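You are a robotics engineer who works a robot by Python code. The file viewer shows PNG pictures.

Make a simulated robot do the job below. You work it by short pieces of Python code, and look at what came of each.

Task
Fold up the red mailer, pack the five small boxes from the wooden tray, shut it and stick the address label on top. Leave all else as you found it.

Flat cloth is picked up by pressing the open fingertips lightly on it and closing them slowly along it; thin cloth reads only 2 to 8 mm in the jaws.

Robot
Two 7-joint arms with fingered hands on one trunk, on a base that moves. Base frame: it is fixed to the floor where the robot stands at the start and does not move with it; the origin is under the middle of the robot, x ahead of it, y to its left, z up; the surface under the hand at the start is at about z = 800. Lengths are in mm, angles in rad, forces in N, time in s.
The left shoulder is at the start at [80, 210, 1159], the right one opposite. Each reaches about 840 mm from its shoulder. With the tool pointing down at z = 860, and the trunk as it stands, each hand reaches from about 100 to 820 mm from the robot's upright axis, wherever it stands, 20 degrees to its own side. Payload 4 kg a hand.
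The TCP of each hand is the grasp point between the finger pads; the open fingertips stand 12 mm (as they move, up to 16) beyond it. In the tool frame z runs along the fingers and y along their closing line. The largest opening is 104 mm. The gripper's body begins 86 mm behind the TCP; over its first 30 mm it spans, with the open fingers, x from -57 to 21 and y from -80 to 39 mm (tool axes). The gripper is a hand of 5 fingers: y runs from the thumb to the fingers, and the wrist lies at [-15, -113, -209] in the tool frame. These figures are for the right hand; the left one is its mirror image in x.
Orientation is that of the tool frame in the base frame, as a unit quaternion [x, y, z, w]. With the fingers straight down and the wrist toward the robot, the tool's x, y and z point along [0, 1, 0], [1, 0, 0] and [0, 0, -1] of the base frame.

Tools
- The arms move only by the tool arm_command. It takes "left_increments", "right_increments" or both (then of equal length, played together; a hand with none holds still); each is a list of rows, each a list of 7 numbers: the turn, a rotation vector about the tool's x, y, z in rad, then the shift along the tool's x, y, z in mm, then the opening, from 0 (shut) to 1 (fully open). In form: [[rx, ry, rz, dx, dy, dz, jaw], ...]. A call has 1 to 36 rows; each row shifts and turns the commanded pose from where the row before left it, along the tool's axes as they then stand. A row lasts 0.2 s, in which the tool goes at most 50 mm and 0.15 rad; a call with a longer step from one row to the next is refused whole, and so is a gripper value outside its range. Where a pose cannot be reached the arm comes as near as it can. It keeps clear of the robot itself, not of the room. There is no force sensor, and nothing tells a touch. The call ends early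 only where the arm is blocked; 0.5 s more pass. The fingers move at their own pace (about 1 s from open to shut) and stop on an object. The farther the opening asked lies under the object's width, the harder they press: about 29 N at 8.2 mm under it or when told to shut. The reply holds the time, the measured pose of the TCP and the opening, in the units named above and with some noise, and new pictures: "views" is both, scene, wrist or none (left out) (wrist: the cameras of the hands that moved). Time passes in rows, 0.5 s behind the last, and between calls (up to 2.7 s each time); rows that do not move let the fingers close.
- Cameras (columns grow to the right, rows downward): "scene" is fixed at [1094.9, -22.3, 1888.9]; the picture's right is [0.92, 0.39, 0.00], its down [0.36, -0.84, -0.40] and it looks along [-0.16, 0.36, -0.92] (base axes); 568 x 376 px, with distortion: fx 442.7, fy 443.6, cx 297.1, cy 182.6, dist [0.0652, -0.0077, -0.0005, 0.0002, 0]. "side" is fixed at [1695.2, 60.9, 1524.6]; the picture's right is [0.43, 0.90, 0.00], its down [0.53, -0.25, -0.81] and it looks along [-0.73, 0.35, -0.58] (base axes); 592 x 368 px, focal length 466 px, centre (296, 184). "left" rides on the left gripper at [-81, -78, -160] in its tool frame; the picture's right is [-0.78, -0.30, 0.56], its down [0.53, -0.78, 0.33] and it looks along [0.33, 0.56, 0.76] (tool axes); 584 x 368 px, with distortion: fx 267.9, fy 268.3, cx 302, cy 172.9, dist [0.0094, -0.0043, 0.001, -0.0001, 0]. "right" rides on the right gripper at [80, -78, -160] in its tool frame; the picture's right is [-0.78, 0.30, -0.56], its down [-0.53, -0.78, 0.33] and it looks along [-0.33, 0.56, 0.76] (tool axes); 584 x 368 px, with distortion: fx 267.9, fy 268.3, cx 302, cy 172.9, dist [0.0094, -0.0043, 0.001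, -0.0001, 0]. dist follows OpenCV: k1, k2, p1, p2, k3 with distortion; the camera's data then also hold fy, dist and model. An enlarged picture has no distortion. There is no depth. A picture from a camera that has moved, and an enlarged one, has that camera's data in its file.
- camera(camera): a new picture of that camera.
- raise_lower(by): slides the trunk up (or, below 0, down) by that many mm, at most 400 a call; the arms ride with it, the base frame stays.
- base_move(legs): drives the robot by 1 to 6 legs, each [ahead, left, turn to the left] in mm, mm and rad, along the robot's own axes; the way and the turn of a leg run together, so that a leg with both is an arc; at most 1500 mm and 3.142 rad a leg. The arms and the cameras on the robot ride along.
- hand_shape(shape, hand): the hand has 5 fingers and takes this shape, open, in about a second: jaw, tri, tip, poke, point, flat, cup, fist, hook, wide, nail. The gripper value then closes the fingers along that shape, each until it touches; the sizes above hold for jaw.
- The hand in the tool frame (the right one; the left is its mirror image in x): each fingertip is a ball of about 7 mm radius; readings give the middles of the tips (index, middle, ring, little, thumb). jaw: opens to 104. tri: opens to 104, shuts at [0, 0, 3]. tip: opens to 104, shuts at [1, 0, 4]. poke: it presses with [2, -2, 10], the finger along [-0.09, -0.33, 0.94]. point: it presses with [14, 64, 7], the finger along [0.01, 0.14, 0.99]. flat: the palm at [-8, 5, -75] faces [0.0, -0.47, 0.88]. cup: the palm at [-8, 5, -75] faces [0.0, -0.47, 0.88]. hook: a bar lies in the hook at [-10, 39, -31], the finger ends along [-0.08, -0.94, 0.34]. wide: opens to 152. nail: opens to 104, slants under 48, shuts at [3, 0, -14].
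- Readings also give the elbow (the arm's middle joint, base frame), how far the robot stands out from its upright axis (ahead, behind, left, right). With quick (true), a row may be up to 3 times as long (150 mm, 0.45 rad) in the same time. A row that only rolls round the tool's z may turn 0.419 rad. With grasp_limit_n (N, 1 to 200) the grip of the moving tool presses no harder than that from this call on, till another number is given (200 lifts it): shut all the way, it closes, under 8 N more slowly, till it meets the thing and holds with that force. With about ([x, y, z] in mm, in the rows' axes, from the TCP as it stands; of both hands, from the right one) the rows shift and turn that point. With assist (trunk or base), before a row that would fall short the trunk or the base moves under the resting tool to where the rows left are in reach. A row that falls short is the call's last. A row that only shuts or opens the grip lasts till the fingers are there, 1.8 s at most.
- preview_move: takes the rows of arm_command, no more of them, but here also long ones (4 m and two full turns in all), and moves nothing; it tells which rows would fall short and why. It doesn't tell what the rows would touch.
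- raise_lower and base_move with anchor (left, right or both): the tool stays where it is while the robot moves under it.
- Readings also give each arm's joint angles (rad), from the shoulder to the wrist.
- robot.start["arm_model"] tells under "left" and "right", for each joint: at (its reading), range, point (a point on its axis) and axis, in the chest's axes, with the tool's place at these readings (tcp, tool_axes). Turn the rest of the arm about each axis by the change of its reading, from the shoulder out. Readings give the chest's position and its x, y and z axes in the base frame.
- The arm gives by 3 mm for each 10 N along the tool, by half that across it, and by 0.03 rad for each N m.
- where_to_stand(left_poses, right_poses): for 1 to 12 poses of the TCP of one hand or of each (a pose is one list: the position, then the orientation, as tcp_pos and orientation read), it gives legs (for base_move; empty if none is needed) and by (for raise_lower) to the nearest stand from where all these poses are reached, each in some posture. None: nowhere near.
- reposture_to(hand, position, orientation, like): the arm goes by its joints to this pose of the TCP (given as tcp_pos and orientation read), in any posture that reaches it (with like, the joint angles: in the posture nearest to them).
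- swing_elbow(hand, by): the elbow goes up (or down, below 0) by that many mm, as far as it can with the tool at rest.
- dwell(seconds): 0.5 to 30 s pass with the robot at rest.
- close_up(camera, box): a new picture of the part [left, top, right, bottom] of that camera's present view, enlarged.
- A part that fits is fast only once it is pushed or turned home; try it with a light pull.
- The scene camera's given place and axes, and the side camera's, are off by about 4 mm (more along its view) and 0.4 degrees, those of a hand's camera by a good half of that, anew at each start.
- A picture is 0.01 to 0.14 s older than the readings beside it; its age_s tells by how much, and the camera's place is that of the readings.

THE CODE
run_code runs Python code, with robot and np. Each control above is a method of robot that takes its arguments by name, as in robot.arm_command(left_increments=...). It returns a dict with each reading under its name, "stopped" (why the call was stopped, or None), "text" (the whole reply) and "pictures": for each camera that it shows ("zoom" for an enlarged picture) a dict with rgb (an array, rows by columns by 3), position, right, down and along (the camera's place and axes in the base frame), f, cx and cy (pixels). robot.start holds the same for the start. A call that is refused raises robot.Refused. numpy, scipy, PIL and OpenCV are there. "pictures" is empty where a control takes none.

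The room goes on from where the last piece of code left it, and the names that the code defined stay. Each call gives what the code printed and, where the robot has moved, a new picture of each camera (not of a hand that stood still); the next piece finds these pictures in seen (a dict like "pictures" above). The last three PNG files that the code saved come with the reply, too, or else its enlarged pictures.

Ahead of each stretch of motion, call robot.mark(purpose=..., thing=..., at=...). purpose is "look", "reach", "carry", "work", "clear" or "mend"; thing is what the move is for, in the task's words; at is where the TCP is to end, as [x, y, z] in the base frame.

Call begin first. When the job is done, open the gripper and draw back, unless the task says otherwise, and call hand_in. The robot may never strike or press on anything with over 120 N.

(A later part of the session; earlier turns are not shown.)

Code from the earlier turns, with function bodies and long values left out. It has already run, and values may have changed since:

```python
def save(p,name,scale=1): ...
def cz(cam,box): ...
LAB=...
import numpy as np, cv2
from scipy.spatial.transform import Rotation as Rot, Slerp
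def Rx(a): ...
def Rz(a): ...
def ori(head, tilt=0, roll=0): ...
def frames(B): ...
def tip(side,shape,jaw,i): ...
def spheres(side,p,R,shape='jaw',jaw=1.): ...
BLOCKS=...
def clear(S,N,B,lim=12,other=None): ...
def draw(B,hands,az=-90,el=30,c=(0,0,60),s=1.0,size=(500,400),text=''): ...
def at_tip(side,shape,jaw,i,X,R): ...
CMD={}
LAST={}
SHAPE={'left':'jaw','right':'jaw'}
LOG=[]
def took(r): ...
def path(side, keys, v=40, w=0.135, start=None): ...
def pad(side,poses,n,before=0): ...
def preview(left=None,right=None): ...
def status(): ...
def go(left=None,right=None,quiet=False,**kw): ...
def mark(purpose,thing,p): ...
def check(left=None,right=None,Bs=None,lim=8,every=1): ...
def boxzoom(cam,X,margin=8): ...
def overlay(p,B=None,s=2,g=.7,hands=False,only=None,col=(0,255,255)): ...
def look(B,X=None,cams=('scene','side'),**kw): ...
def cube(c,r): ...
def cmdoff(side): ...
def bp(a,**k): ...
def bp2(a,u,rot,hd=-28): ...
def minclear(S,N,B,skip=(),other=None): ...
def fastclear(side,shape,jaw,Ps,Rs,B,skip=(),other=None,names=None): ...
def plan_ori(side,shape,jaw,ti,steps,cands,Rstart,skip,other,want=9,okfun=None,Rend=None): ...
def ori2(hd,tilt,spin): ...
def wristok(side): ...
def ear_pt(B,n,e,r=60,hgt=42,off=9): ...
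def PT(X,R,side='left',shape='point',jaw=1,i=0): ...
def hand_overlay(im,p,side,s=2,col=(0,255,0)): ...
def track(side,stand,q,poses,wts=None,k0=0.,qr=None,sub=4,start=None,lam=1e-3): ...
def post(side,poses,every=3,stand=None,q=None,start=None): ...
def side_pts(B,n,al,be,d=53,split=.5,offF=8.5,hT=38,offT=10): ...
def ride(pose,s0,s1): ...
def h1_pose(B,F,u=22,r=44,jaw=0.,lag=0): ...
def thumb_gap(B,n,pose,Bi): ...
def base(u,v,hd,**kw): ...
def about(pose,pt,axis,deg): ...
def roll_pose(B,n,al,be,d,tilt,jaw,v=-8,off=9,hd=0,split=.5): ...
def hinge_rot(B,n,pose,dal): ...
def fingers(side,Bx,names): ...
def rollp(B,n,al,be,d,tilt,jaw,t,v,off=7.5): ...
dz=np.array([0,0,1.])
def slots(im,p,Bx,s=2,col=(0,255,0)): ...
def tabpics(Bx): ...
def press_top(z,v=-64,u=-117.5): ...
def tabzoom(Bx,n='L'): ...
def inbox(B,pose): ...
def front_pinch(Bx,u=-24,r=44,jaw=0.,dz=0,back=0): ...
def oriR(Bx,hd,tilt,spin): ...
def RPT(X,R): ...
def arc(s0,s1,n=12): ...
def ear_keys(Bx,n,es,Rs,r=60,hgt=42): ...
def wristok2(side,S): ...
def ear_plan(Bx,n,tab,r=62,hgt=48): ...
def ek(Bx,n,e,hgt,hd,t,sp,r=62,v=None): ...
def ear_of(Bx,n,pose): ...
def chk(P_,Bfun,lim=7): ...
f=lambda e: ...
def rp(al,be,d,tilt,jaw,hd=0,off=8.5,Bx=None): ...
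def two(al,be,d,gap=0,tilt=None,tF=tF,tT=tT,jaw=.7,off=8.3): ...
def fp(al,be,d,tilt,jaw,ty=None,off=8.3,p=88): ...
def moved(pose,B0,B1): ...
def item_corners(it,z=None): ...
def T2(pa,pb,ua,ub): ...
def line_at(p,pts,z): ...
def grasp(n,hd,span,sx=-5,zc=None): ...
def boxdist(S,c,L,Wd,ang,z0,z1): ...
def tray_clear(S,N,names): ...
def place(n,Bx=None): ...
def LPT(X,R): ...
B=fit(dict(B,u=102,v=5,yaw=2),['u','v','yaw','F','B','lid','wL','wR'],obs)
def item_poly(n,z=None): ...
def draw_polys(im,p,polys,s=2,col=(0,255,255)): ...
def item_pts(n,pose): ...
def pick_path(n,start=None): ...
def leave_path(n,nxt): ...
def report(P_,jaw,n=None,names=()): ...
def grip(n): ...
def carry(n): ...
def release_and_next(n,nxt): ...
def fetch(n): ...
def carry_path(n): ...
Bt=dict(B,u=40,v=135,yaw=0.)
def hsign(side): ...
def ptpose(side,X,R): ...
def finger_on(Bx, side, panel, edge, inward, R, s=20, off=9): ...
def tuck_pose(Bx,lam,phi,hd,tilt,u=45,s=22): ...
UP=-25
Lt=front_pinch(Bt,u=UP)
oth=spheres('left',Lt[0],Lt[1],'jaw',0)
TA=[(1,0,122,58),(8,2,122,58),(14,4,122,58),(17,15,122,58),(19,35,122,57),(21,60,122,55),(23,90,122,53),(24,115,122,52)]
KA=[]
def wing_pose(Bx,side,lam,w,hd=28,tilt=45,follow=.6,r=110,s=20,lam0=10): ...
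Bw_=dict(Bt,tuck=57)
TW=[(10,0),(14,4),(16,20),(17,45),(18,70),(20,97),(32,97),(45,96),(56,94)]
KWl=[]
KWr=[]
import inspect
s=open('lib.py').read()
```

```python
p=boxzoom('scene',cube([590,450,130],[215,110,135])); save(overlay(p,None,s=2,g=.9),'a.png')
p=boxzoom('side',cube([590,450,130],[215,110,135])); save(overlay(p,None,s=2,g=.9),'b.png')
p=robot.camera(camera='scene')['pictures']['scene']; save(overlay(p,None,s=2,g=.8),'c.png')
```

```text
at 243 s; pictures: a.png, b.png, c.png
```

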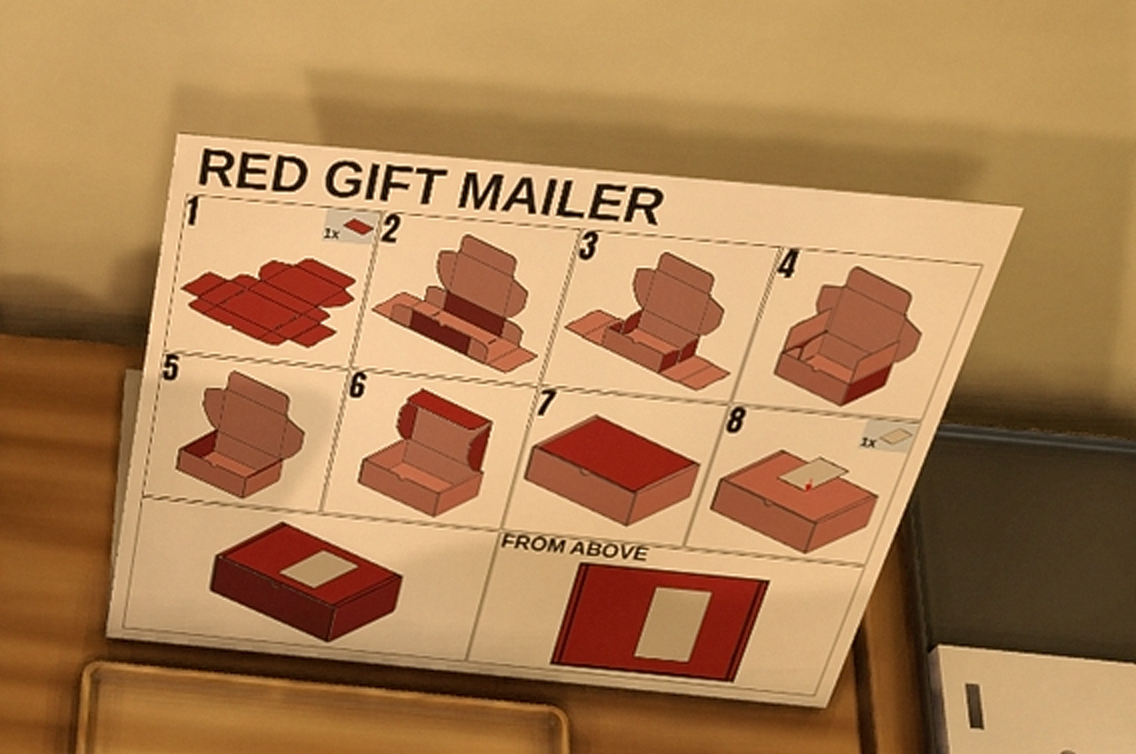

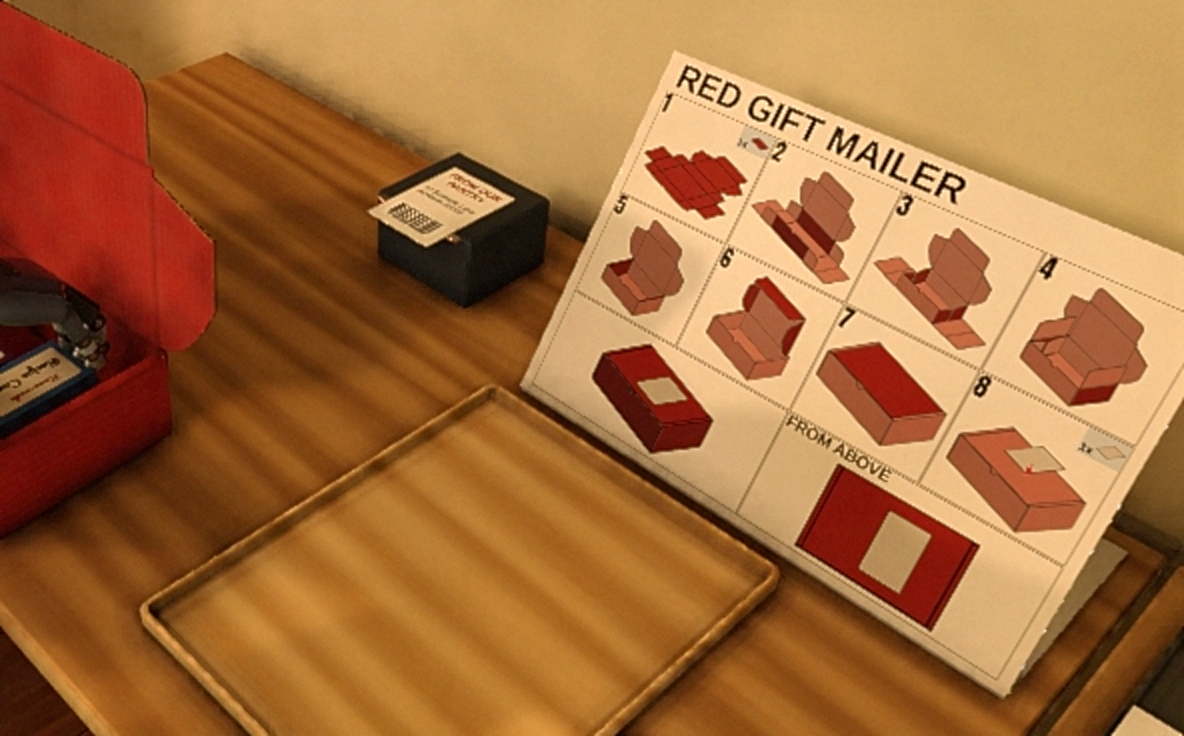

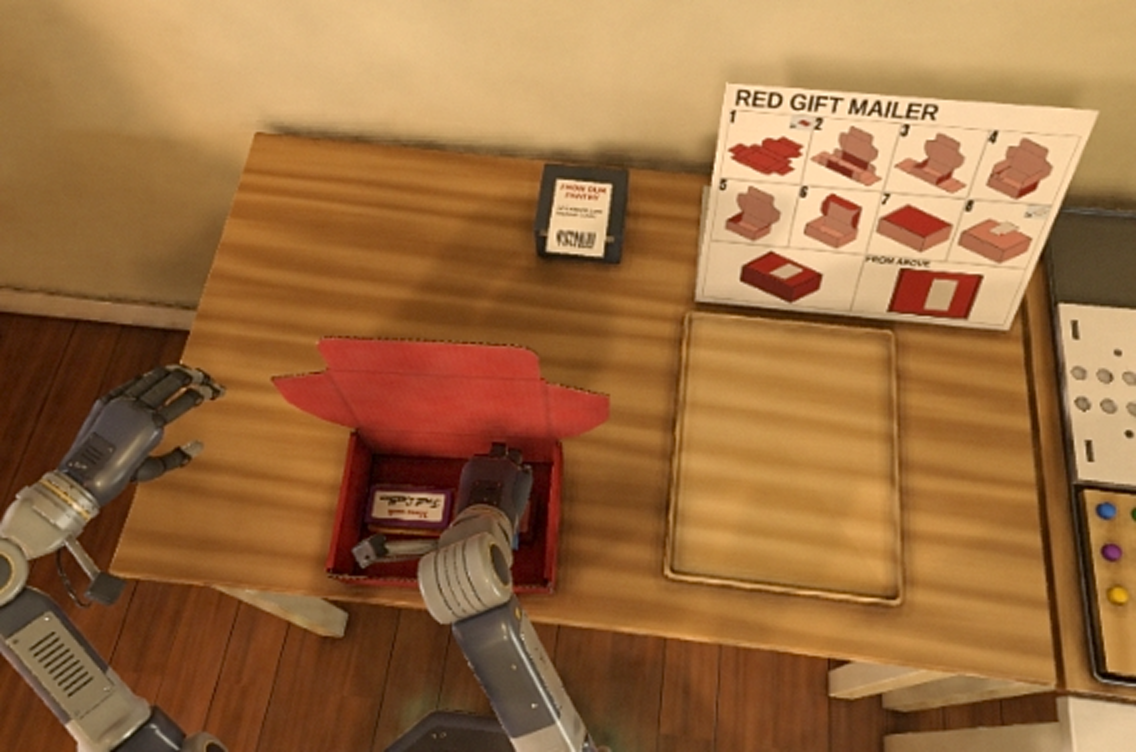

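```python
for k in ['IT','ITEMS','PL','PLACE','G']:
    if k in globals(): print(k,globals()[k])
p=cz('right',[0,0,583,367]); save(overlay(p,None,s=2,g=.55),'a.png')
p=cz('left',[0,0,583,367]); save(overlay(p,None,s=2,g=.7),'b.png')
```

```text
IT {'yellow': {'c': array([518.2, 221.3,  25.5]), 'L': np.float64(99.1816652083961), 'Wd': np.float64(55.78661630762966), 'ang': 0.5, 'T': 20.3}, 'blue': {'c': array([415.7, 136.1,  19.1]), 'L': np.float64(88.97874818815154), 'Wd': np.float64(56.12888613011985), 'ang': np.float64(-71.10430471430749), 'T': 14.2}, 'purple': {'c': array([537.4, 113.9,  18.9]), 'L': np.float64(98.6606208918804), 'Wd': 42, 'ang': 24.1, 'T': 14.7}, 'brown': {'c': array([524.6,  20.8,  25.1]), 'L': np.float64(88.56601585385565), 'Wd': np.float64(53.53090420692084), 'ang': np.float64(-11.25033318571137), 'T': 19.9}, 'green': {'c': array([421.5,  19.2,  25.2]), 'L': np.float64(69.35029416879357), 'Wd': np.float64(53.63734177932115), 'ang': np.float64(62.305562028240956), 'T': 20.2}}
ITEMS {'yellow': {'c': array([518.3, 221.5,  25.6]), 'L': np.float64(99.42217885915899), 'Wd': np.float64(55.748826686036686), 'ang': np.float64(1.1190739759998558)}, 'blue': {'c': array([415.6, 136. ,  19.4]), 'L': np.float64(88.84999803409809), 'Wd': np.float64(55.885590883404504), 'ang': np.float64(-70.6823331415102)}, 'purple': {'c': array([537.3, 114.6,  18.2]), 'L': np.float64(99.5541719277034), 'Wd': np.float64(41.02765144326964), 'ang': np.float64(23.836866783026455)}, 'green': {'c': array([421.5,  19.5,  24.7]), 'L': np.float64(68.97082081477376), 'Wd': np.float64(53.0550763751451), 'ang': np.float64(-117.55017973792762)}, 'brown': {'c': array([524.5,  20.9,  25.2]), 'L': np.float64(88.99164196274364), 'Wd': np.float64(53.75345195271972), 'ang': np.float64(-10.850104421943854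)}}
PL [(array([101.4, -65.6,  46.9]), array([[-1. ,  0.1,  0. ],
       [ 0.1,  1. ,  0.1],
       [ 0. ,  0.1, -1. ]]), 0.2), (array([101.4, -65.6,  60.1]), array([[-1. ,  0.1,  0. ],
       [ 0.1,  1. ,  0.1],
       [ 0. ,  0.1, -1. ]]), 0.36960929257869085), (array([101.4, -65.6,  93. ]), array([[-1. ,  0.1,  0. ],
       [ 0.1,  1. ,  0.1],
       [ 0. ,  0.1, -1. ]]), 0.4252185851573817), (array([ 94.2, -73.1, 109. ]), array([[-1. ,  0.1,  0. ],
       [ 0.1,  1. ,  0.1],
       [-0. ,  0.1, -1. ]]), 0.49437346037768015), (array([  61.7, -100.7,  116.5]), array([[-1. ,  0.2,  0. ],
       [ 0.2,  1. ,  0.2],
       [-0. ,  0.2, -1. ]]), 0.574417139089432), (array([  31.1, -111.1,  124.3]), array([[-1. ,  0.2,  0.1],
       [ 0.2,  0.9,  0.3],
       [-0. ,  0.3, -1. ]]), 0.6), (array([  -0. , -118.1,  132.1]), array([[-1. ,  0.2,  0.1],
       [ 0.3,  0.9,  0.4],
       [-0. ,  0.4, -0.9]]), 0.6), (array([ -32.8, -123.8,  139.6]), array([[-0.9,  0.3,  0.2],
       [ 0.3,  0.8,  0.4],
       [-0. ,  0.5, -0.9]]), 0.6), (array([ -67.4, -128. ,  146.9]), array([[-0.9,  0.3,  0.2],
       [ 0.4,  0.8,  0.5],
       [-0. ,  0.5, -0.8]]), 0.6), (array([-103.9, -130.6,  153.9]), array([[-0.9,  0.3,  0.2],
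       [ 0.4,  0.7,  0.6],
       [-0. ,  0.6, -0.8]]), 0.6), (array([-142.6, -131.5,  160.4]), array([[-0.9,  0.3,  0.3],
       [ 0.4,  0.7,  0.6],
       [-0. ,  0.7, -0.7]]), 0.6)]
PLACE {'yellow': (-54, 8, 3), 'brown': (52, 8, 3), 'purple': (-54, 8, 26.0), 'green': (52, 5, 23.0), 'blue': (52, 2, 43.3)}
G {'yellow': (array([513.2, 221.3,  22.2]), array([[-1., -0., -0.],
       [-0.,  1.,  0.],
       [ 0.,  0., -1.]]), 0.6807692307692308), 'brown': (array([519.7,  21.8,  24.2]), array([[-1. ,  0.2,  0. ],
       [ 0.2,  1. ,  0. ],
       [ 0. ,  0. , -1. ]]), 0.6596153846153846), 'purple': (array([532.8, 111.8,  21.6]), array([[-0.9, -0.4, -0. ],
       [-0.4,  0.9,  0. ],
       [ 0. ,  0. , -1. ]]), 0.5480769230769231), 'green': (array([415.3,  22.5,  20.9]), array([[-0.9,  0.5,  0. ],
       [ 0.5,  0.9,  0. ],
       [ 0. ,  0. , -1. ]]), 0.7788461538461539), 'blue': (array([409.1, 133.8,  18.2]), array([[-0.9, -0.3, -0. ],
       [-0.3,  0.9,  0. ],
       [ 0. ,  0. , -1. ]]), 1.0)}
at 243 s; pictures: a.png, b.png
```

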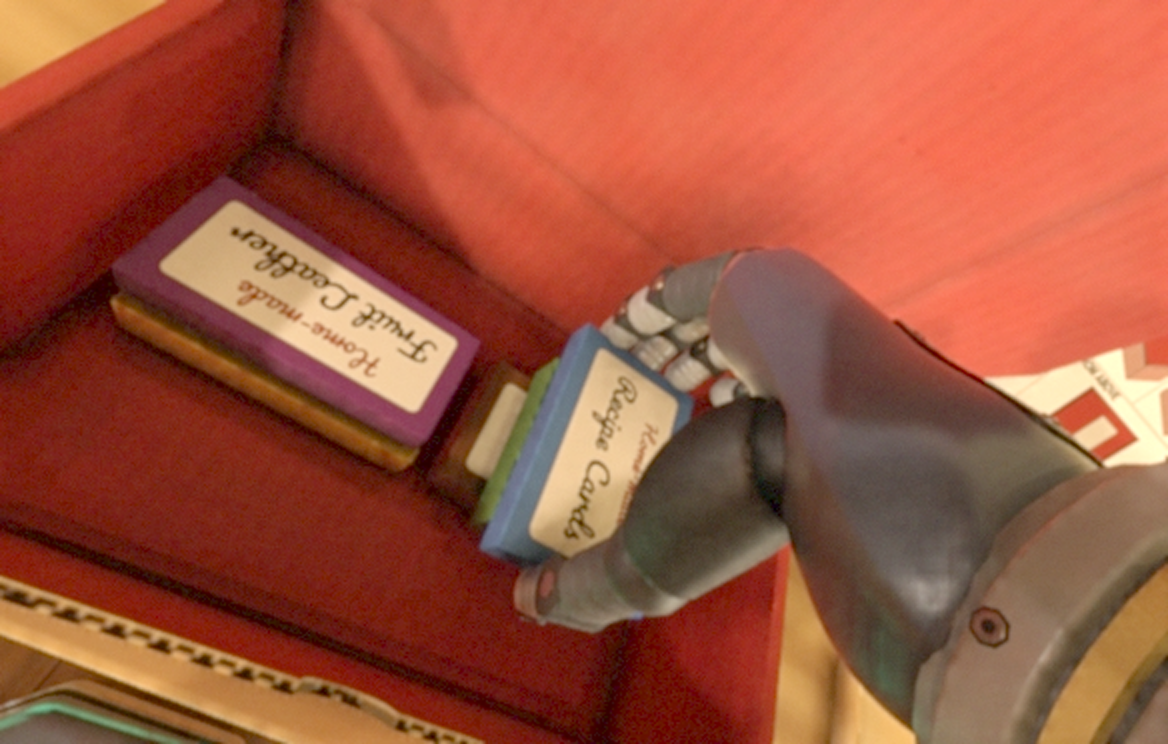

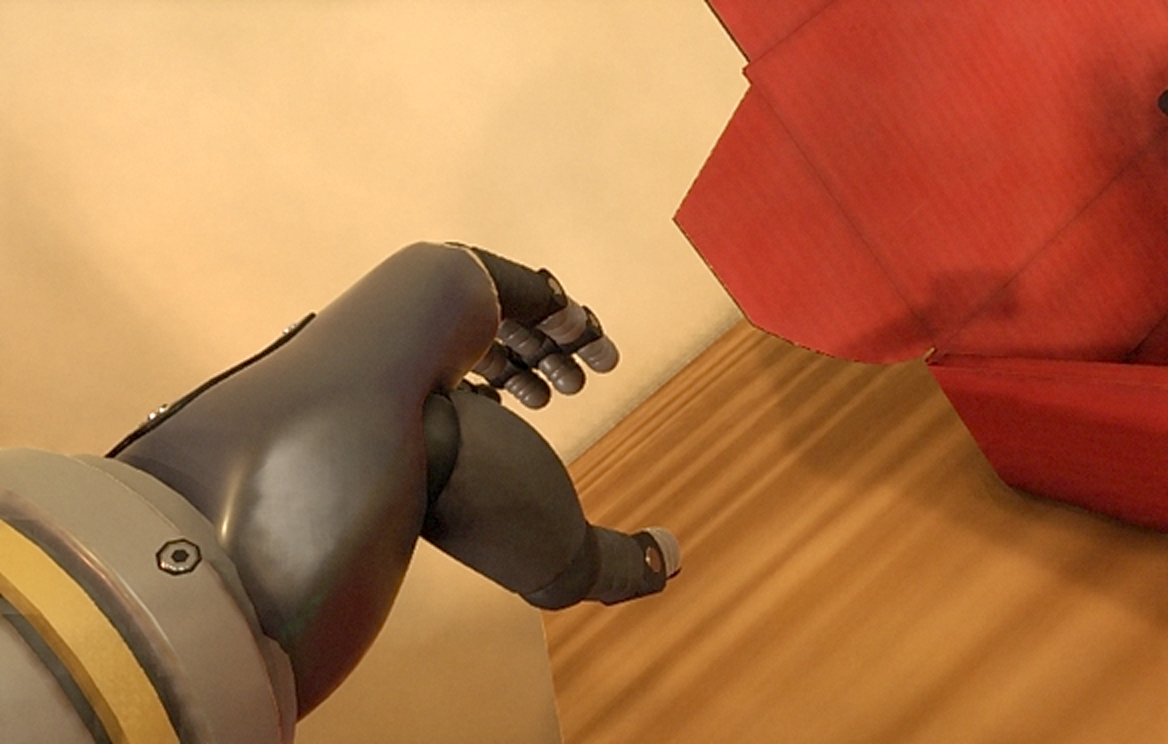

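```python
STK=[((52,2,50.5),(28,44.5,7.5)),((52,5,33),(27,35,10)),((52,8,13),(44.5,27,10)),((-54,5,20),(50,28,18))]
def stackclear(side,pose,Bx):
    S,N=spheres(side,pose[0],pose[1],SHAPE[side],pose[2]); L=(S[:,:3]-[Bx['u'],Bx['v'],0])@Rz(Bx['yaw']); best=(99,None)
    for c,r in STK:
        d=np.linalg.norm(np.maximum(abs(L-c)-r,0),axis=1)-S[:,3]; i=d.argmin()
        if d[i]<best[0]: best=(round(float(d[i]),1),N[i])
    return best
UP=58; Bt=dict(B,u=0,v=135,yaw=0.)
for r in(48,52,56):
    for j in(0,.25,.32): print(r,j,stackclear('right',front_pinch(B,UP,r,j),B),clear(*spheres('right',*front_pinch(B,UP,r,j)[:2],'jaw',j),B,12))
q,Q,_=CMD['right']; q=np.r_[q[:2],59.3]
fpz=lambda j,d,b=0:front_pinch(B,UP,53,j,d,b)
K=[(q+dz*14,Q,1.,14),(q+[0,-3,41],Q,.95,28),((q+fpz(0,0)[0])/2*[1,1,0]+[0,0,110],fpz(0,0)[1],.6,36),(*fpz(.32,42,2),30),(*fpz(.27,18,2),22),(*fpz(.22,0,1),14)]
P1=path('right',K,start=(q,Q,1.))
for i,x in enumerate(P1): print(i,x[0],round(x[2],2),stackclear('right',x,B),clear(*spheres('right',x[0],x[1],'jaw',x[2]),B,12))
PS=path('right',[(*moved(fpz(0,0),B,Bt),26)],start=fpz(0,0))
post('right',P1+PS); preview(None,P1+PS)
```

```text
48 0 (14.3, 'middle2') {'F': (-1.5, 'thumbtip'), 'eFR': (11.8, 'little2'), 'pR': (8.1, 'little2'), 'iR': (8.1, 'little2')}
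48 0.25 (3.0, 'middle2') {'F': (11.5, 'thumbtip'), 'pR': (8.4, 'little2'), 'iR': (8.4, 'little2')}
48 0.32 (0.7, 'middle2') {'pR': (8.6, 'little2'), 'iR': (8.6, 'little2')}
52 0 (16.2, 'ring2') {'F': (-1.5, 'thumbtip'), 'pR': (8.7, 'little2'), 'iR': (8.7, 'little2')}
52 0.25 (5.4, 'middle2') {'F': (11.5, 'thumbtip'), 'pR': (9.0, 'little3'), 'iR': (9.0, 'little3')}
52 0.32 (3.8, 'middle2') {'pR': (9.0, 'little3'), 'iR': (9.0, 'little3')}
56 0 (18.3, 'middle2') {'F': (-1.5, 'thumbtip'), 'pR': (9.3, 'little3'), 'iR': (9.3, 'little3')}
56 0.25 (8.5, 'middle2') {'F': (11.5, 'thumbtip'), 'pR': (9.6, 'little3'), 'iR': (9.6, 'little3')}
56 0.32 (7.3, 'middle2') {'pR': (9.8, 'little3'), 'iR': (9.8, 'little3')}
0 [150.6   9.7  72. ] 1.0 (11.3, 'middletip') {}
1 [150.6   7.3  98.6] 0.96 (31.8, 'middletip') {}
2 [155.  -13.6 108. ] 0.74 (41.7, 'middletip') {}
3 [161.7 -45.3 109.4] 0.54 (43.4, 'middletip') {}
4 [167.6 -77.2 103.1] 0.39 (39.3, 'middletip') {}
5 [168.4 -81.6  88.7] 0.3 (30.9, 'middletip') {}
6 [168.3 -79.5  69.3] 0.26 (16.9, 'middle3') {'F': (11.0, 'indextip'), 'pR': (11.1, 'littletip'), 'iR': (11.1, 'littletip')}
7 [168.2 -77.7  57.3] 0.22 (8.2, 'middle2') {'F': (10.1, 'middletip'), 'pR': (9.1, 'little3'), 'iR': (9.1, 'little3')}
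  right 0 [-0.37, 0.35, -0.21, 1.94, -0.25, -1.69, 0.43] elbow [ 299. -280.   69.] wrist [ 172. -107.  279.] err 0.0
  right 3 [-0.42, 0.27, -0.26, 2.19, -0.35, -1.82, 0.44] elbow [ 305. -301.   64.] wrist [ 184. -176.  308.] err 0.0
  right 6 [-0.44, 0.03, -0.3, 2.25, -0.43, -1.66, 0.51] elbow [ 336. -367.   57.] wrist [ 190. -210.  268.] err 0.0
  right 9 [-0.45, 0.16, -0.3, 2.06, -0.41, -1.63, 0.57] elbow [ 318. -330.   59.] wrist [ 157. -171.  256.] err 0.0
  right 12 [-0.49, 0.38, -0.3, 1.79, -0.38, -1.61, 0.66] elbow [ 286. -274.   73.] wrist [ 106. -117.  256.] err 0.0
  right 14 [-0.52, 0.52, -0.29, 1.6, -0.37, -1.57, 0.72] elbow [ 264. -242.   88.] wrist [ 73. -81. 256.] err 0.0
15 rows: every row is in reach
at 243 s; pictures: scene, side
```

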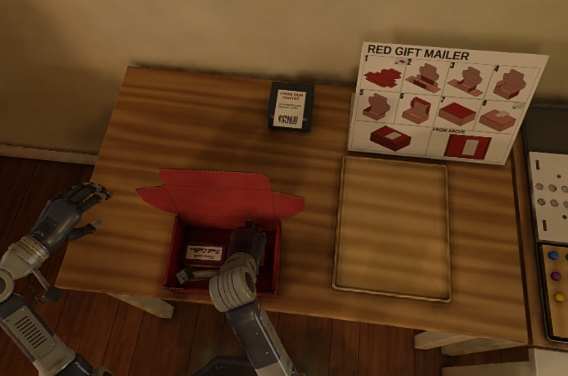

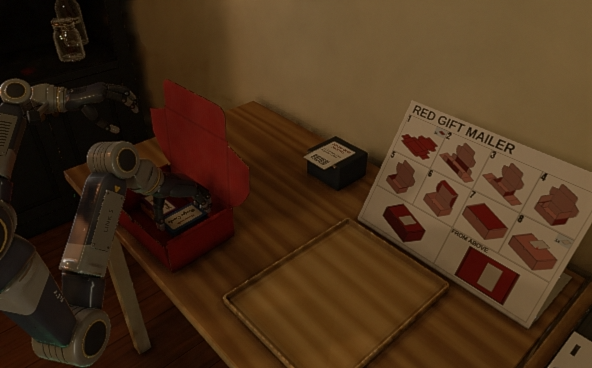

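```python
def oriS(side,Bx,hd,tilt,spin):
    # hd: angle inward from straight ahead; spin>0: little-finger side up
    sg=hsign(side); return Rz(Bx['yaw'])@ori(90+sg*hd,tilt)@Rz(-sg*spin)
def tuckp(side,Bx,lam,phi,hd,tilt,spin,u,s=22):
    Bi=dict(Bx,lid=lam,tuck=phi); R=oriS(side,Bx,hd,tilt,spin); return ptpose(side,finger_on(Bi,side,'tuck',(u,388),(0,-1),R,s),R),Bi
R=oriS('left',Bt,15,58,30); print('pinky dir (left: +x)',R[:,0])
hold=moved(fpz(0,0),B,Bt); HR=spheres('right',hold[0],hold[1],'jaw',0)
IDX=('index1','index2','index3','indextip')
out=[]
for hd in(5,15,25,35):
  for tilt in(45,52,58,65):
    for spin in(0,15,30,45):
      for u in(-40,-60):
        cs=[];co=[]
        for lam,phi,_,_ in TA:
            x,Bi=tuckp('left',Bt,lam,phi,hd,tilt,spin,u)
            cs.append(fastclear('left','point',1,x[0][None],x[1][None],Bi,IDX)[0])
            S,N=spheres('left',x[0],x[1],'point',1); co.append((np.linalg.norm(S[:,None,:3]-HR[0][None,:,:3],axis=2)-S[:,3][:,None]-HR[0][:,3]).min())
        out.append((min(min(cs),min(co)/3),hd,tilt,spin,u,round(min(cs),1),int(np.argmin(cs)),round(min(co))))
for o in sorted(out,reverse=True)[:25]: print(o[1:])
```

```text
pinky dir (left: +x) [-0.8  0.5  0.4]
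(5, 45, 15, -60, np.float64(8.6), 0, 19)
(15, 45, 0, -60, np.float64(9.0), 0, 16)
(5, 45, 15, -40, np.float64(8.6), 0, 16)
(15, 45, 0, -40, np.float64(9.0), 0, 13)
(5, 45, 0, -60, np.float64(11.0), 0, 12)
(5, 45, 45, -60, np.float64(2.8), 0, 68)
(5, 45, 30, -60, np.float64(2.6), 0, 40)
(15, 52, 0, -60, np.float64(7.6), 0, 7)
(5, 52, 45, -60, np.float64(2.3), 0, 63)
(15, 45, 15, -60, np.float64(2.2), 0, 37)
(25, 45, 0, -60, np.float64(2.2), 0, 34)
(5, 52, 30, -60, np.float64(2.1), 0, 27)
(5, 45, 30, -40, np.float64(1.9), 3, 27)
(5, 52, 0, -60, np.float64(9.4), 0, 5)
(5, 58, 45, -60, np.float64(1.8), 0, 58)
(5, 58, 30, -60, np.float64(1.7), 0, 17)
(15, 52, 0, -40, np.float64(7.6), 0, 5)
(5, 52, 30, -40, np.float64(1.5), 0, 11)
(15, 52, 15, -60, np.float64(1.4), 0, 24)
(5, 65, 30, -60, np.float64(1.3), 0, 13)
(25, 45, 0, -40, np.float64(0.9), 0, 22)
(15, 45, 45, -60, np.float64(0.5), 0, 96)
(15, 58, 15, -60, np.float64(0.5), 0, 12)
(5, 52, 15, -60, np.float64(7.7), 0, 1)
(15, 45, 15, -40, np.float64(-0.1), 0, 25)
at 243 s; pictures: none, as the robot has not moved
```

```python
def oriS(side,Bx,hd,tilt,roll):
    sg=hsign(side); return Rz(Bx['yaw'])@ori(90+sg*hd,tilt,-sg*roll)
R=oriS('left',Bt,15,58,30); print('pinky dir',R[:,0],'finger',R@[0,.14,.99])
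out=[]
for hd in(-10,0,10,20,30):
  for tilt in(35,42,50,58):
    for roll in(0,15,30,45):
      for u in(-55,-72):
        cs=[];co=[]
        for lam,phi,_,_ in TA:
            x,Bi=tuckp('left',Bt,lam,phi,hd,tilt,roll,u,s=19)
            cs.append(fastclear('left','point',1,x[0][None],x[1][None],Bi,IDX)[0])
            S,N=spheres('left',x[0],x[1],'point',1); co.append((np.linalg.norm(S[:,None,:3]-HR[0][None,:,:3],axis=2)-S[:,3][:,None]-HR[0][:,3]).min())
        out.append((min(min(cs),min(co)/3),hd,tilt,roll,u,round(float(min(cs)),1),int(np.argmin(cs)),round(min(co)),(x[1]@[0,.14,.99]).round(2).tolist()))
for o in sorted(out,reverse=True)[:25]: print(o[1:])
```

```text
pinky dir [-0.8  0.2  0.5] finger [ 0.   0.9 -0.4]
(20, 42, 15, -72, 10.7, 0, 33, [0.11, 0.78, -0.62])
(30, 35, 30, -72, 10.6, 0, 51, [0.02, 0.77, -0.63])
(20, 35, 0, -72, 10.2, 0, 32, [0.23, 0.64, -0.73])
(30, 35, 45, -55, 10.1, 0, 35, [-0.11, 0.85, -0.52])
(30, 35, 45, -72, 10.1, 0, 48, [-0.11, 0.85, -0.52])
(20, 42, 0, -72, 9.0, 0, 31, [0.26, 0.72, -0.64])
(30, 35, 15, -72, 9.0, 0, 50, [0.18, 0.69, -0.71])
(20, 35, 30, -72, 13.1, 0, 27, [-0.11, 0.77, -0.63])
(20, 42, 30, -72, 11.5, 0, 27, [-0.04, 0.83, -0.56])
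(30, 42, 30, -72, 8.7, 0, 55, [0.11, 0.82, -0.56])
(20, 50, 45, -72, 8.6, 0, 33, [-0.06, 0.93, -0.37])
(30, 35, 30, -55, 8.5, 0, 38, [0.02, 0.77, -0.63])
(20, 35, 15, -72, 12.6, 0, 25, [0.06, 0.71, -0.71])
(20, 42, 15, -55, 8.8, 0, 24, [0.11, 0.78, -0.62])
(20, 50, 15, -72, 8.1, 0, 24, [0.16, 0.84, -0.51])
(20, 50, 30, -72, 9.3, 0, 24, [0.04, 0.89, -0.46])
(30, 42, 45, -55, 7.9, 0, 41, [-0.01, 0.89, -0.45])
(30, 42, 45, -72, 7.9, 0, 56, [-0.01, 0.89, -0.45])
(20, 42, 45, -72, 11.2, 0, 23, [-0.16, 0.88, -0.45])
(20, 35, 0, -55, 9.0, 4, 23, [0.23, 0.64, -0.73])
(20, 50, 0, -72, 7.6, 0, 30, [0.29, 0.8, -0.53])
(20, 42, 0, -55, 8.5, 0, 22, [0.26, 0.72, -0.64])
(20, 35, 45, -72, 13.1, 0, 21, [-0.25, 0.82, -0.52])
(20, 50, 0, -55, 6.7, 0, 21, [0.29, 0.8, -0.53])
(20, 35, 30, -55, 13.1, 0, 20, [-0.11, 0.77, -0.63])
at 243 s; pictures: none, as the robot has not moved
```

```python
mark('clear','blue small box',P1[1][0])
go(None,[(q,Q,1.)]+P1[:2],quiet=True)
mark('reach','red mailer front wall',P1[-1][0])
go(None,P1[2:],grasp_limit_n=28)
V=look(B,hands=True,only=['F','lid','tuck','wL','wR','pL','pR','B'])
V['right']=cz('right',[0,0,583,367]); save(overlay(V['right'],B,g=.6,hands=True,only=['F','base','pL']),'c.png')
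fingers('right',B,['F'])
```

```text
left at [-162.4   52.9  159.8] off [-0.4  0.2 -2.3] rot 0.003 w 61.3 q [0.53, 0.23, 0.19, 1.92, 1.16, -1.39, -0.92] elbow [-110.9 -318.5   59.7]
right at [168.7 -77.7  58.9] off [ 0.4 -0.   1.6] rot 0.007 w 25.8 q [-0.44, 0.0, -0.3, 2.23, -0.43, -1.62, 0.52] elbow [ 341.6 -376.4   58.3]
clock 246.8 stand [ 114.2 -438.6   90.1   -1.3]
tips [[5.8, 17.9, 3.8], [-10.8, 18.6, 4.3], [-27.6, 19.1, 0.9], [-42.3, 21.4, -11.9], [1.1, -20.3, 3.5]] w 25.8
F [[52.6, -135.0, 18.0], [69.2, -134.5, 18.7], [86.0, -137.8, 19.1], [100.8, -150.5, 21.5], [57.3, -135.5, -20.2]]
at 247 s; pictures: scene, right, side, a.png, b.png, c.png
```

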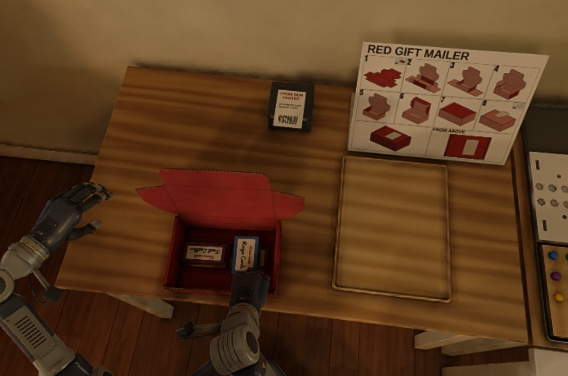

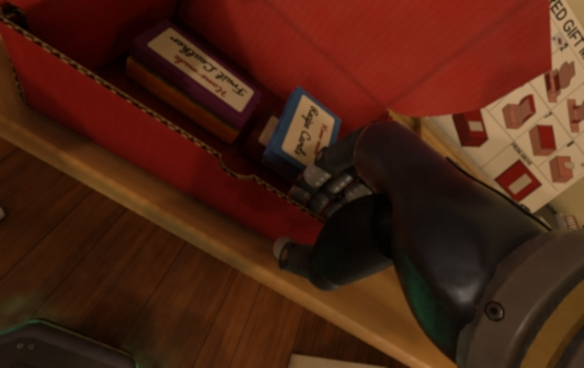

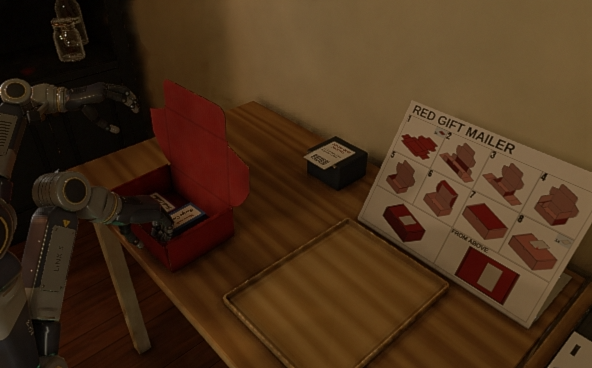

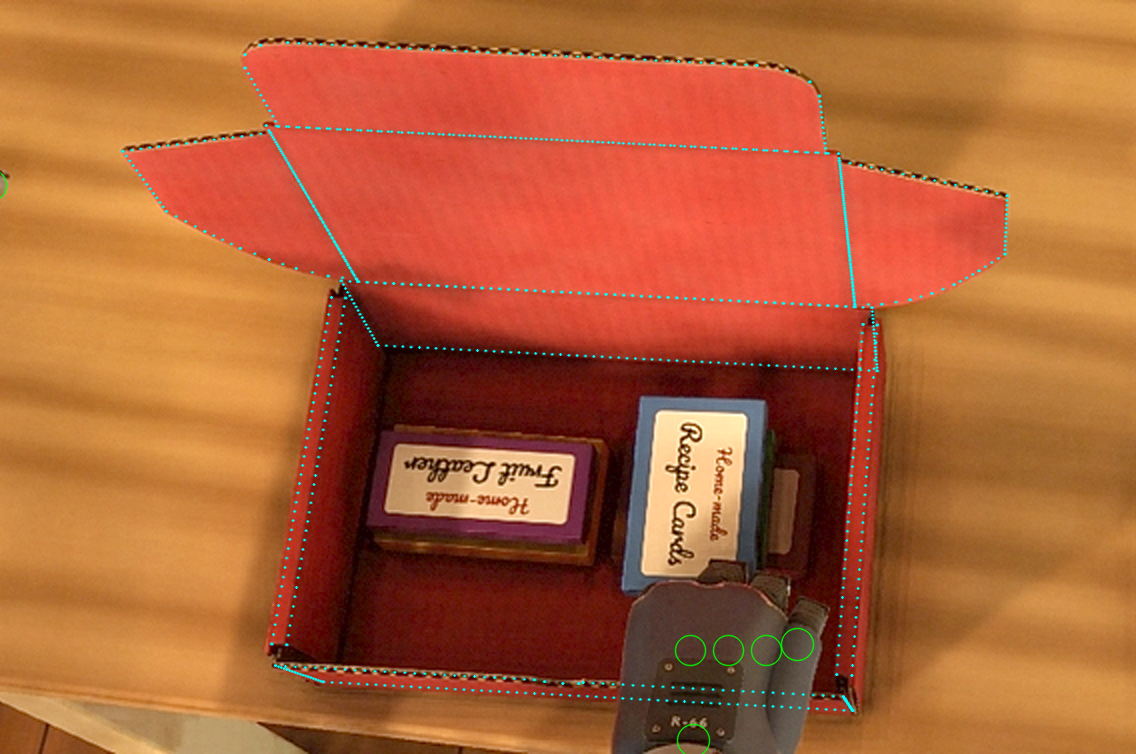

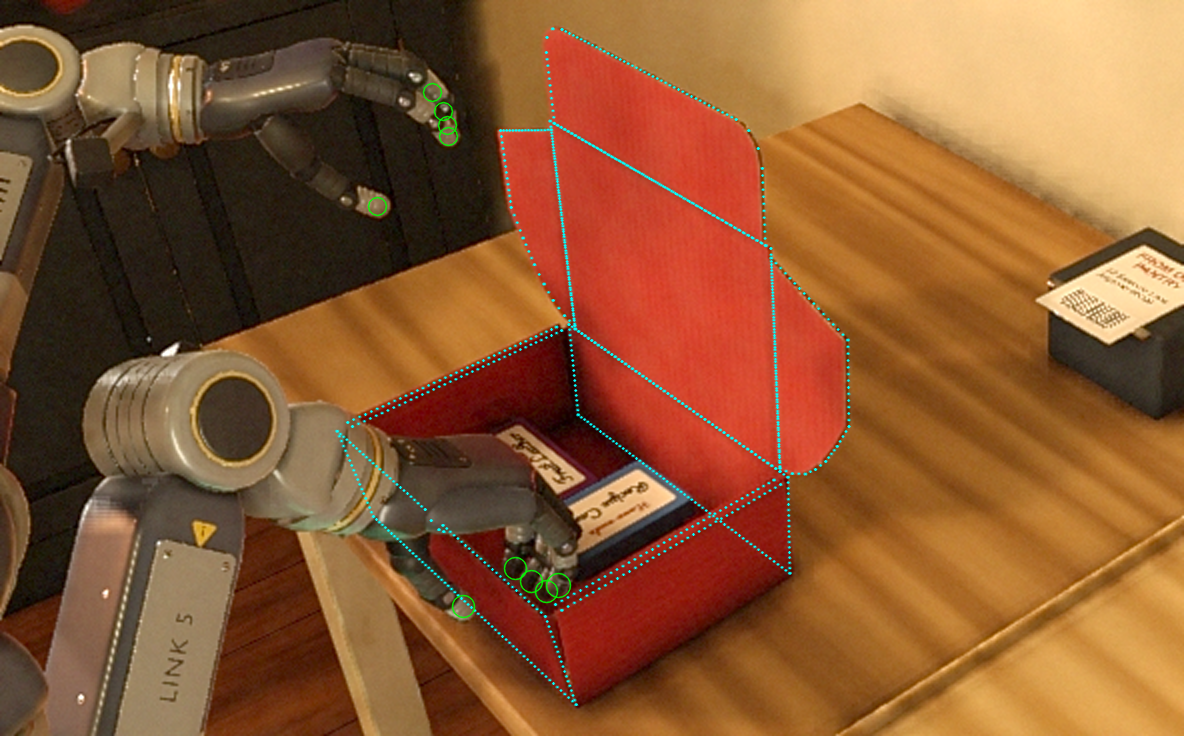

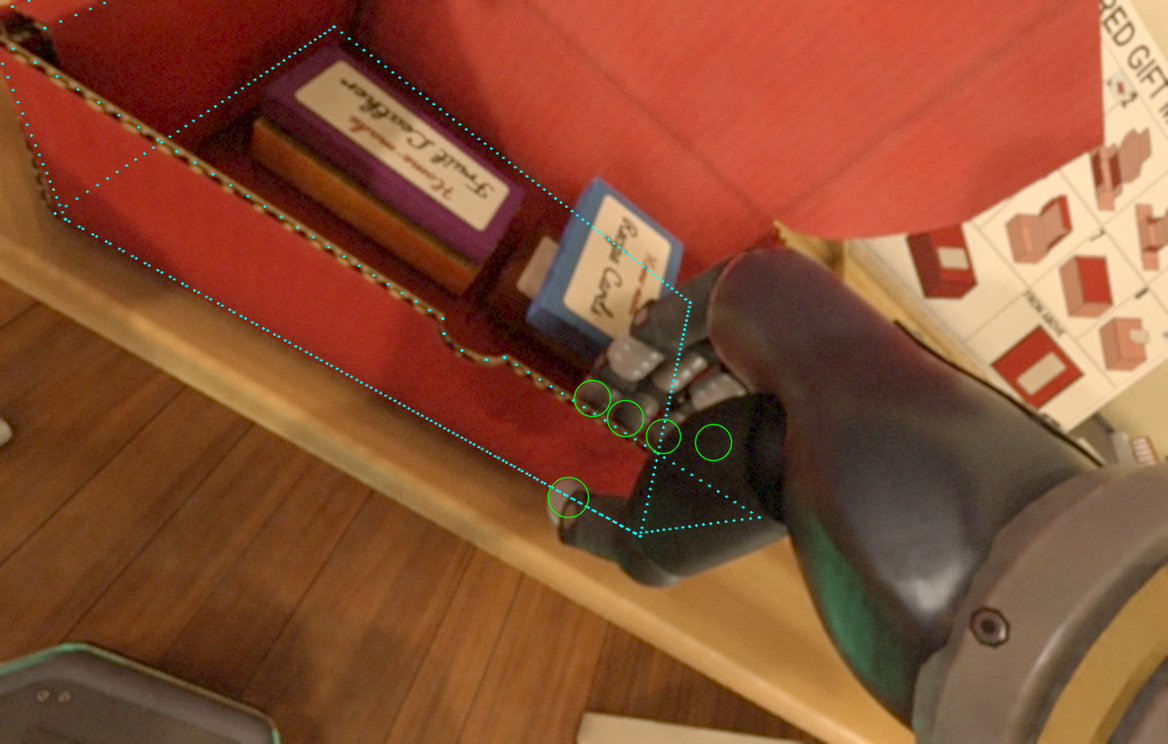

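```python
A1=dict(hd=24,tilt=42,roll=25,u=-64,s=19)
def tp(Bx,lam,phi,**k):
    a=dict(A1,**k); return tuckp('left',Bx,lam,phi,a['hd'],a['tilt'],a['roll'],a['u'],a['s'])
x0,_=tp(Bt,1,0); sb=(x0[0]+[0,-22,34],x0[1],1.)
PLs=path('left',[(np.array([-165,70,235.]),Slerp([0,1],Rot.from_matrix([CMD['left'][1],sb[1]]))(.45).as_matrix(),1.),sb],v=36,start=(CMD['left'][0],CMD['left'][1],1.))
h0=fpz(0,0); h0=(h0[0]+dz*1.2,h0[1],0.)
Bm=dict(B,u=B['u']-5,v=B['v']+7)
PS=path('right',[(*moved(h0,B,Bm),9),(*moved(h0,B,dict(Bt,u=5,v=128)),27),(*moved(h0,B,Bt),9)],start=h0)
print(len(PLs),len(PS),sb[0])
n=max(len(PS),len(PLs)); PSp=pad('right',PS,n)
Bs=[dict(B,u=B['u']+(x[0]-h0[0])[0],v=B['v']+(x[0]-h0[0])[1]) for x in PSp]
SH=dict(SHAPE); SHAPE['left']='point'
check(PLs,PS,Bs,lim=7)
A1P=[tp(Bt,l,f)[0] for l,f,_,_ in TA]
post('left',PLs+path('left',A1P,start=sb))
preview(PLs+path('left',A1P,start=sb),PS)
SHAPE.update(SH)
ims=[]
for l,f in((1,0),(19,35),(24,115)):
    x,Bi=tp(Bt,l,f); H=[spheres('left',x[0],x[1],'point',1),HR]
    ims.append(np.vstack([draw(Bi,H,az=0,el=0,c=(0,60,180),s=.85,size=(460,400)),draw(Bi,H,az=-90,el=89,c=(-30,60,180),s=.8,size=(460,400))]))
save(np.hstack(ims),'a.png')
```

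```text
7 8 [-110.8  203.9  303.6]
0 right [163.3 -69.9  58.6] {'F': (-1.6, 'thumbtip')}
1 right [152.3 -56.6  58.6] {'F': (-1.6, 'thumbtip')}
2 right [134.4 -36.7  58.6] {'F': (-1.6, 'thumbtip')}
3 right [113.1 -13.4  58.6] {'F': (-1.6, 'thumbtip')}
4 right [91.8  9.8 58.6] {'F': (-1.6, 'thumbtip')}
5 right [73.9 29.7 58.6] {'F': (-1.6, 'thumbtip')}
6 right [62.9 43.  58.6] {'F': (-1.6, 'thumbtip')}
7 right [58.  49.8 58.6] {'F': (-1.6, 'thumbtip')}
  left 0 [0.52, 0.31, 0.17, 1.99, 1.09, -1.41, -0.86] elbow [-128. -296.   67.] wrist [-271. -140.  281.] err 0.0
  left 3 [0.46, 0.56, 0.08, 1.97, 0.89, -1.41, -0.79] elbow [-156. -233.   94.] wrist [-244. -104.  351.] err 0.0
  left 6 [0.29, 0.78, -0.05, 1.71, 0.64, -1.19, -0.79] elbow [-152. -172.  132.] wrist [-184.   -9.  382.] err 0.0
  left 9 [0.32, 0.59, -0.05, 1.87, 0.67, -1.17, -0.83] elbow [-142. -219.   98.] wrist [-184.  -50.  343.] err 0.0
  left 12 [0.37, 0.21, -0.02, 2.09, 0.79, -1.1, -1.0] elbow [-111. -320.   61.] wrist [-184. -123.  276.] err 0.0
  left 13 [0.37, 0.14, -0.02, 2.02, 0.84, -1.01, -1.11] elbow [-103. -341.   58.] wrist [-184. -118.  243.] err 0.0
14 rows: every row is in reach
at 247 s; pictures: scene, side, a.png
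```

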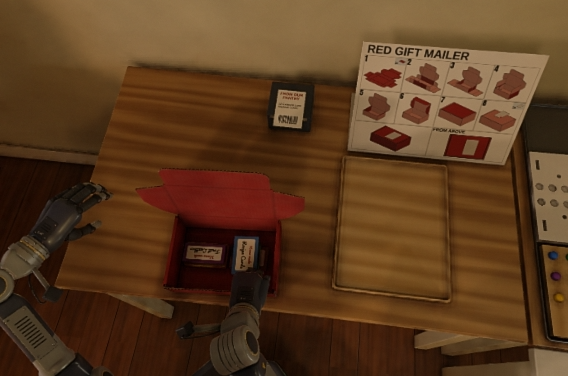

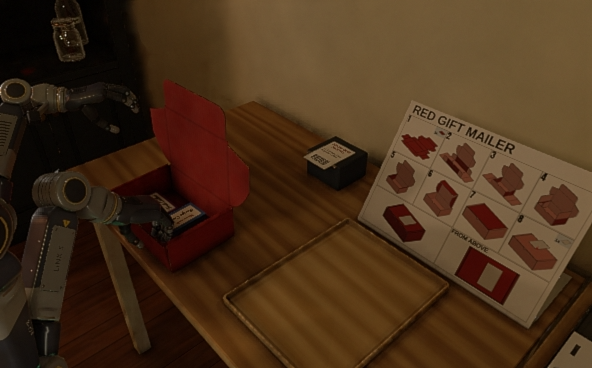

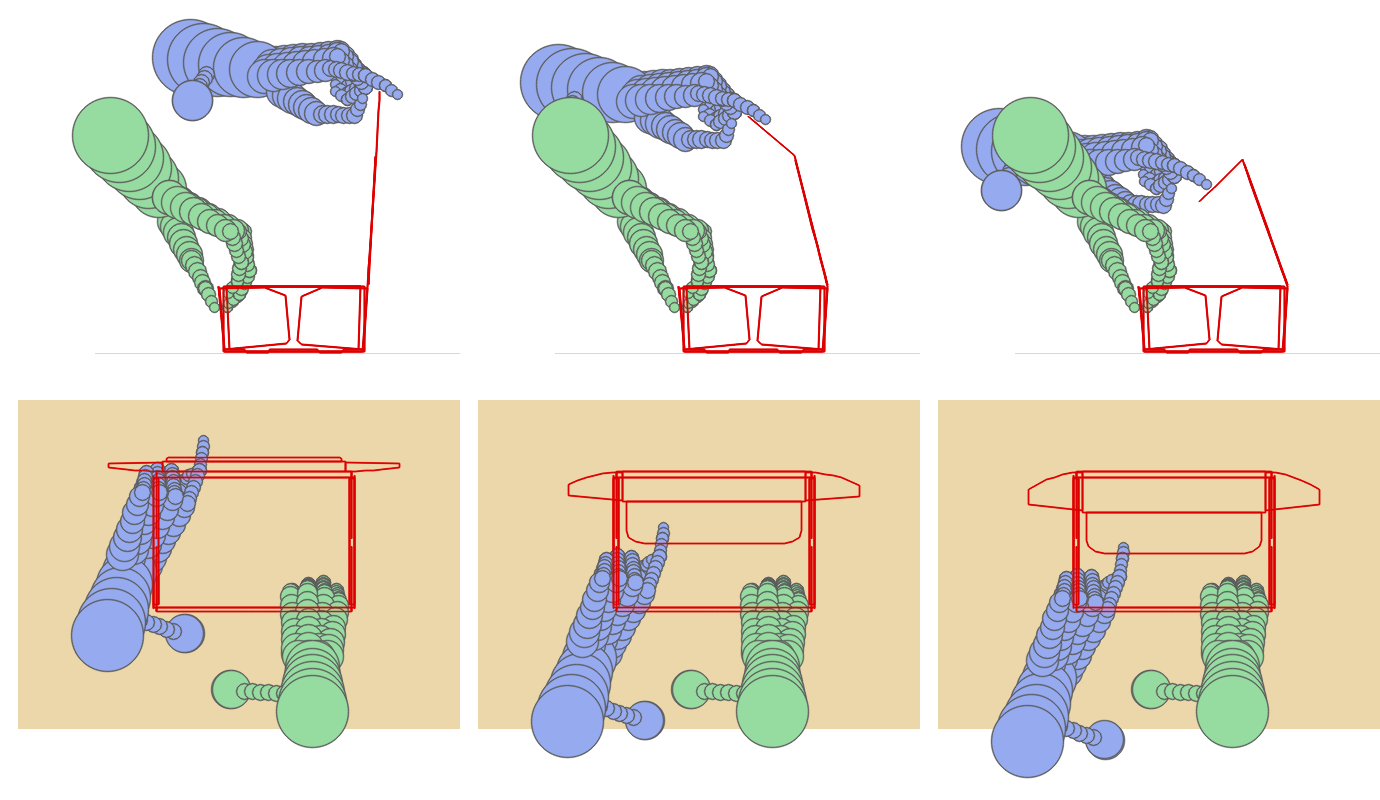

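```python
sb=(x0[0]+[-2,-58,28],x0[1],1.)
mark('reach','red mailer tuck flap',sb[0])
took(robot.hand_shape(shape='point',hand='left')); SHAPE['left']='point'; CMD['left']=(CMD['left'][0],CMD['left'][1],1.)
PLs=path('left',[(np.array([-160,66,225.]),Slerp([0,1],Rot.from_matrix([CMD['left'][1],sb[1]]))(.45).as_matrix(),1.),sb],v=24)
mark('carry','red mailer',PS[-1][0])
go(None,[(*fpz(0,0)[:2],0.),(*fpz(0,0)[:2],0.)],quiet=True)
print(LAST['right_width'],LAST['right_fingertips'])
go(PLs,PS)
B=dict(Bt)
V=look(B,hands=True,only=['F','lid','tuck','wL','wR','pL','pR','B'])
V['left']=cz('left',[0,0,583,367]); save(overlay(V['left'],B,g=.6,hands=True,only=['lid','tuck','wL','wR']),'c.png')
fingers('right',B,['F'])
```

```text
4.2 [[9.4, 7.4, 3.2], [-10.4, 8.3, 3.1], [-27.0, 8.8, -0.3], [-42.1, 8.0, -12.5], [1.7, -3.5, 0.8]]
left at [-111.5  168.2  298.3] off [1.3 0.3 0.7] rot 0.003 w 96.0 q [0.32, 0.7, -0.04, 1.86, 0.66, -1.26, -0.77] elbow [-149.2 -193.1  116.3]
right at [57.7 50.3 59.3] off [-0.3  0.5  0.7] rot 0.007 w 4.2 q [-0.53, 0.53, -0.3, 1.6, -0.37, -1.58, 0.72] elbow [ 265.7 -239.6   92. ]
clock 252.6 stand [ 114.2 -438.6   90.1   -0.8]
tips [[6.3, 8.9, 4.2], [-9.7, 7.2, 3.0], [-26.7, 4.4, -0.8], [-42.1, 6.0, -12.4], [3.2, -2.8, -0.1]] w 4.2
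F [[51.5, -135.0, 10.6], [67.5, -136.2, 8.8], [84.5, -140.0, 5.9], [99.8, -151.7, 7.4], [54.5, -139.3, -1.1]]
at 253 s; pictures: scene, right, left, side, a.png, b.png, c.png
```

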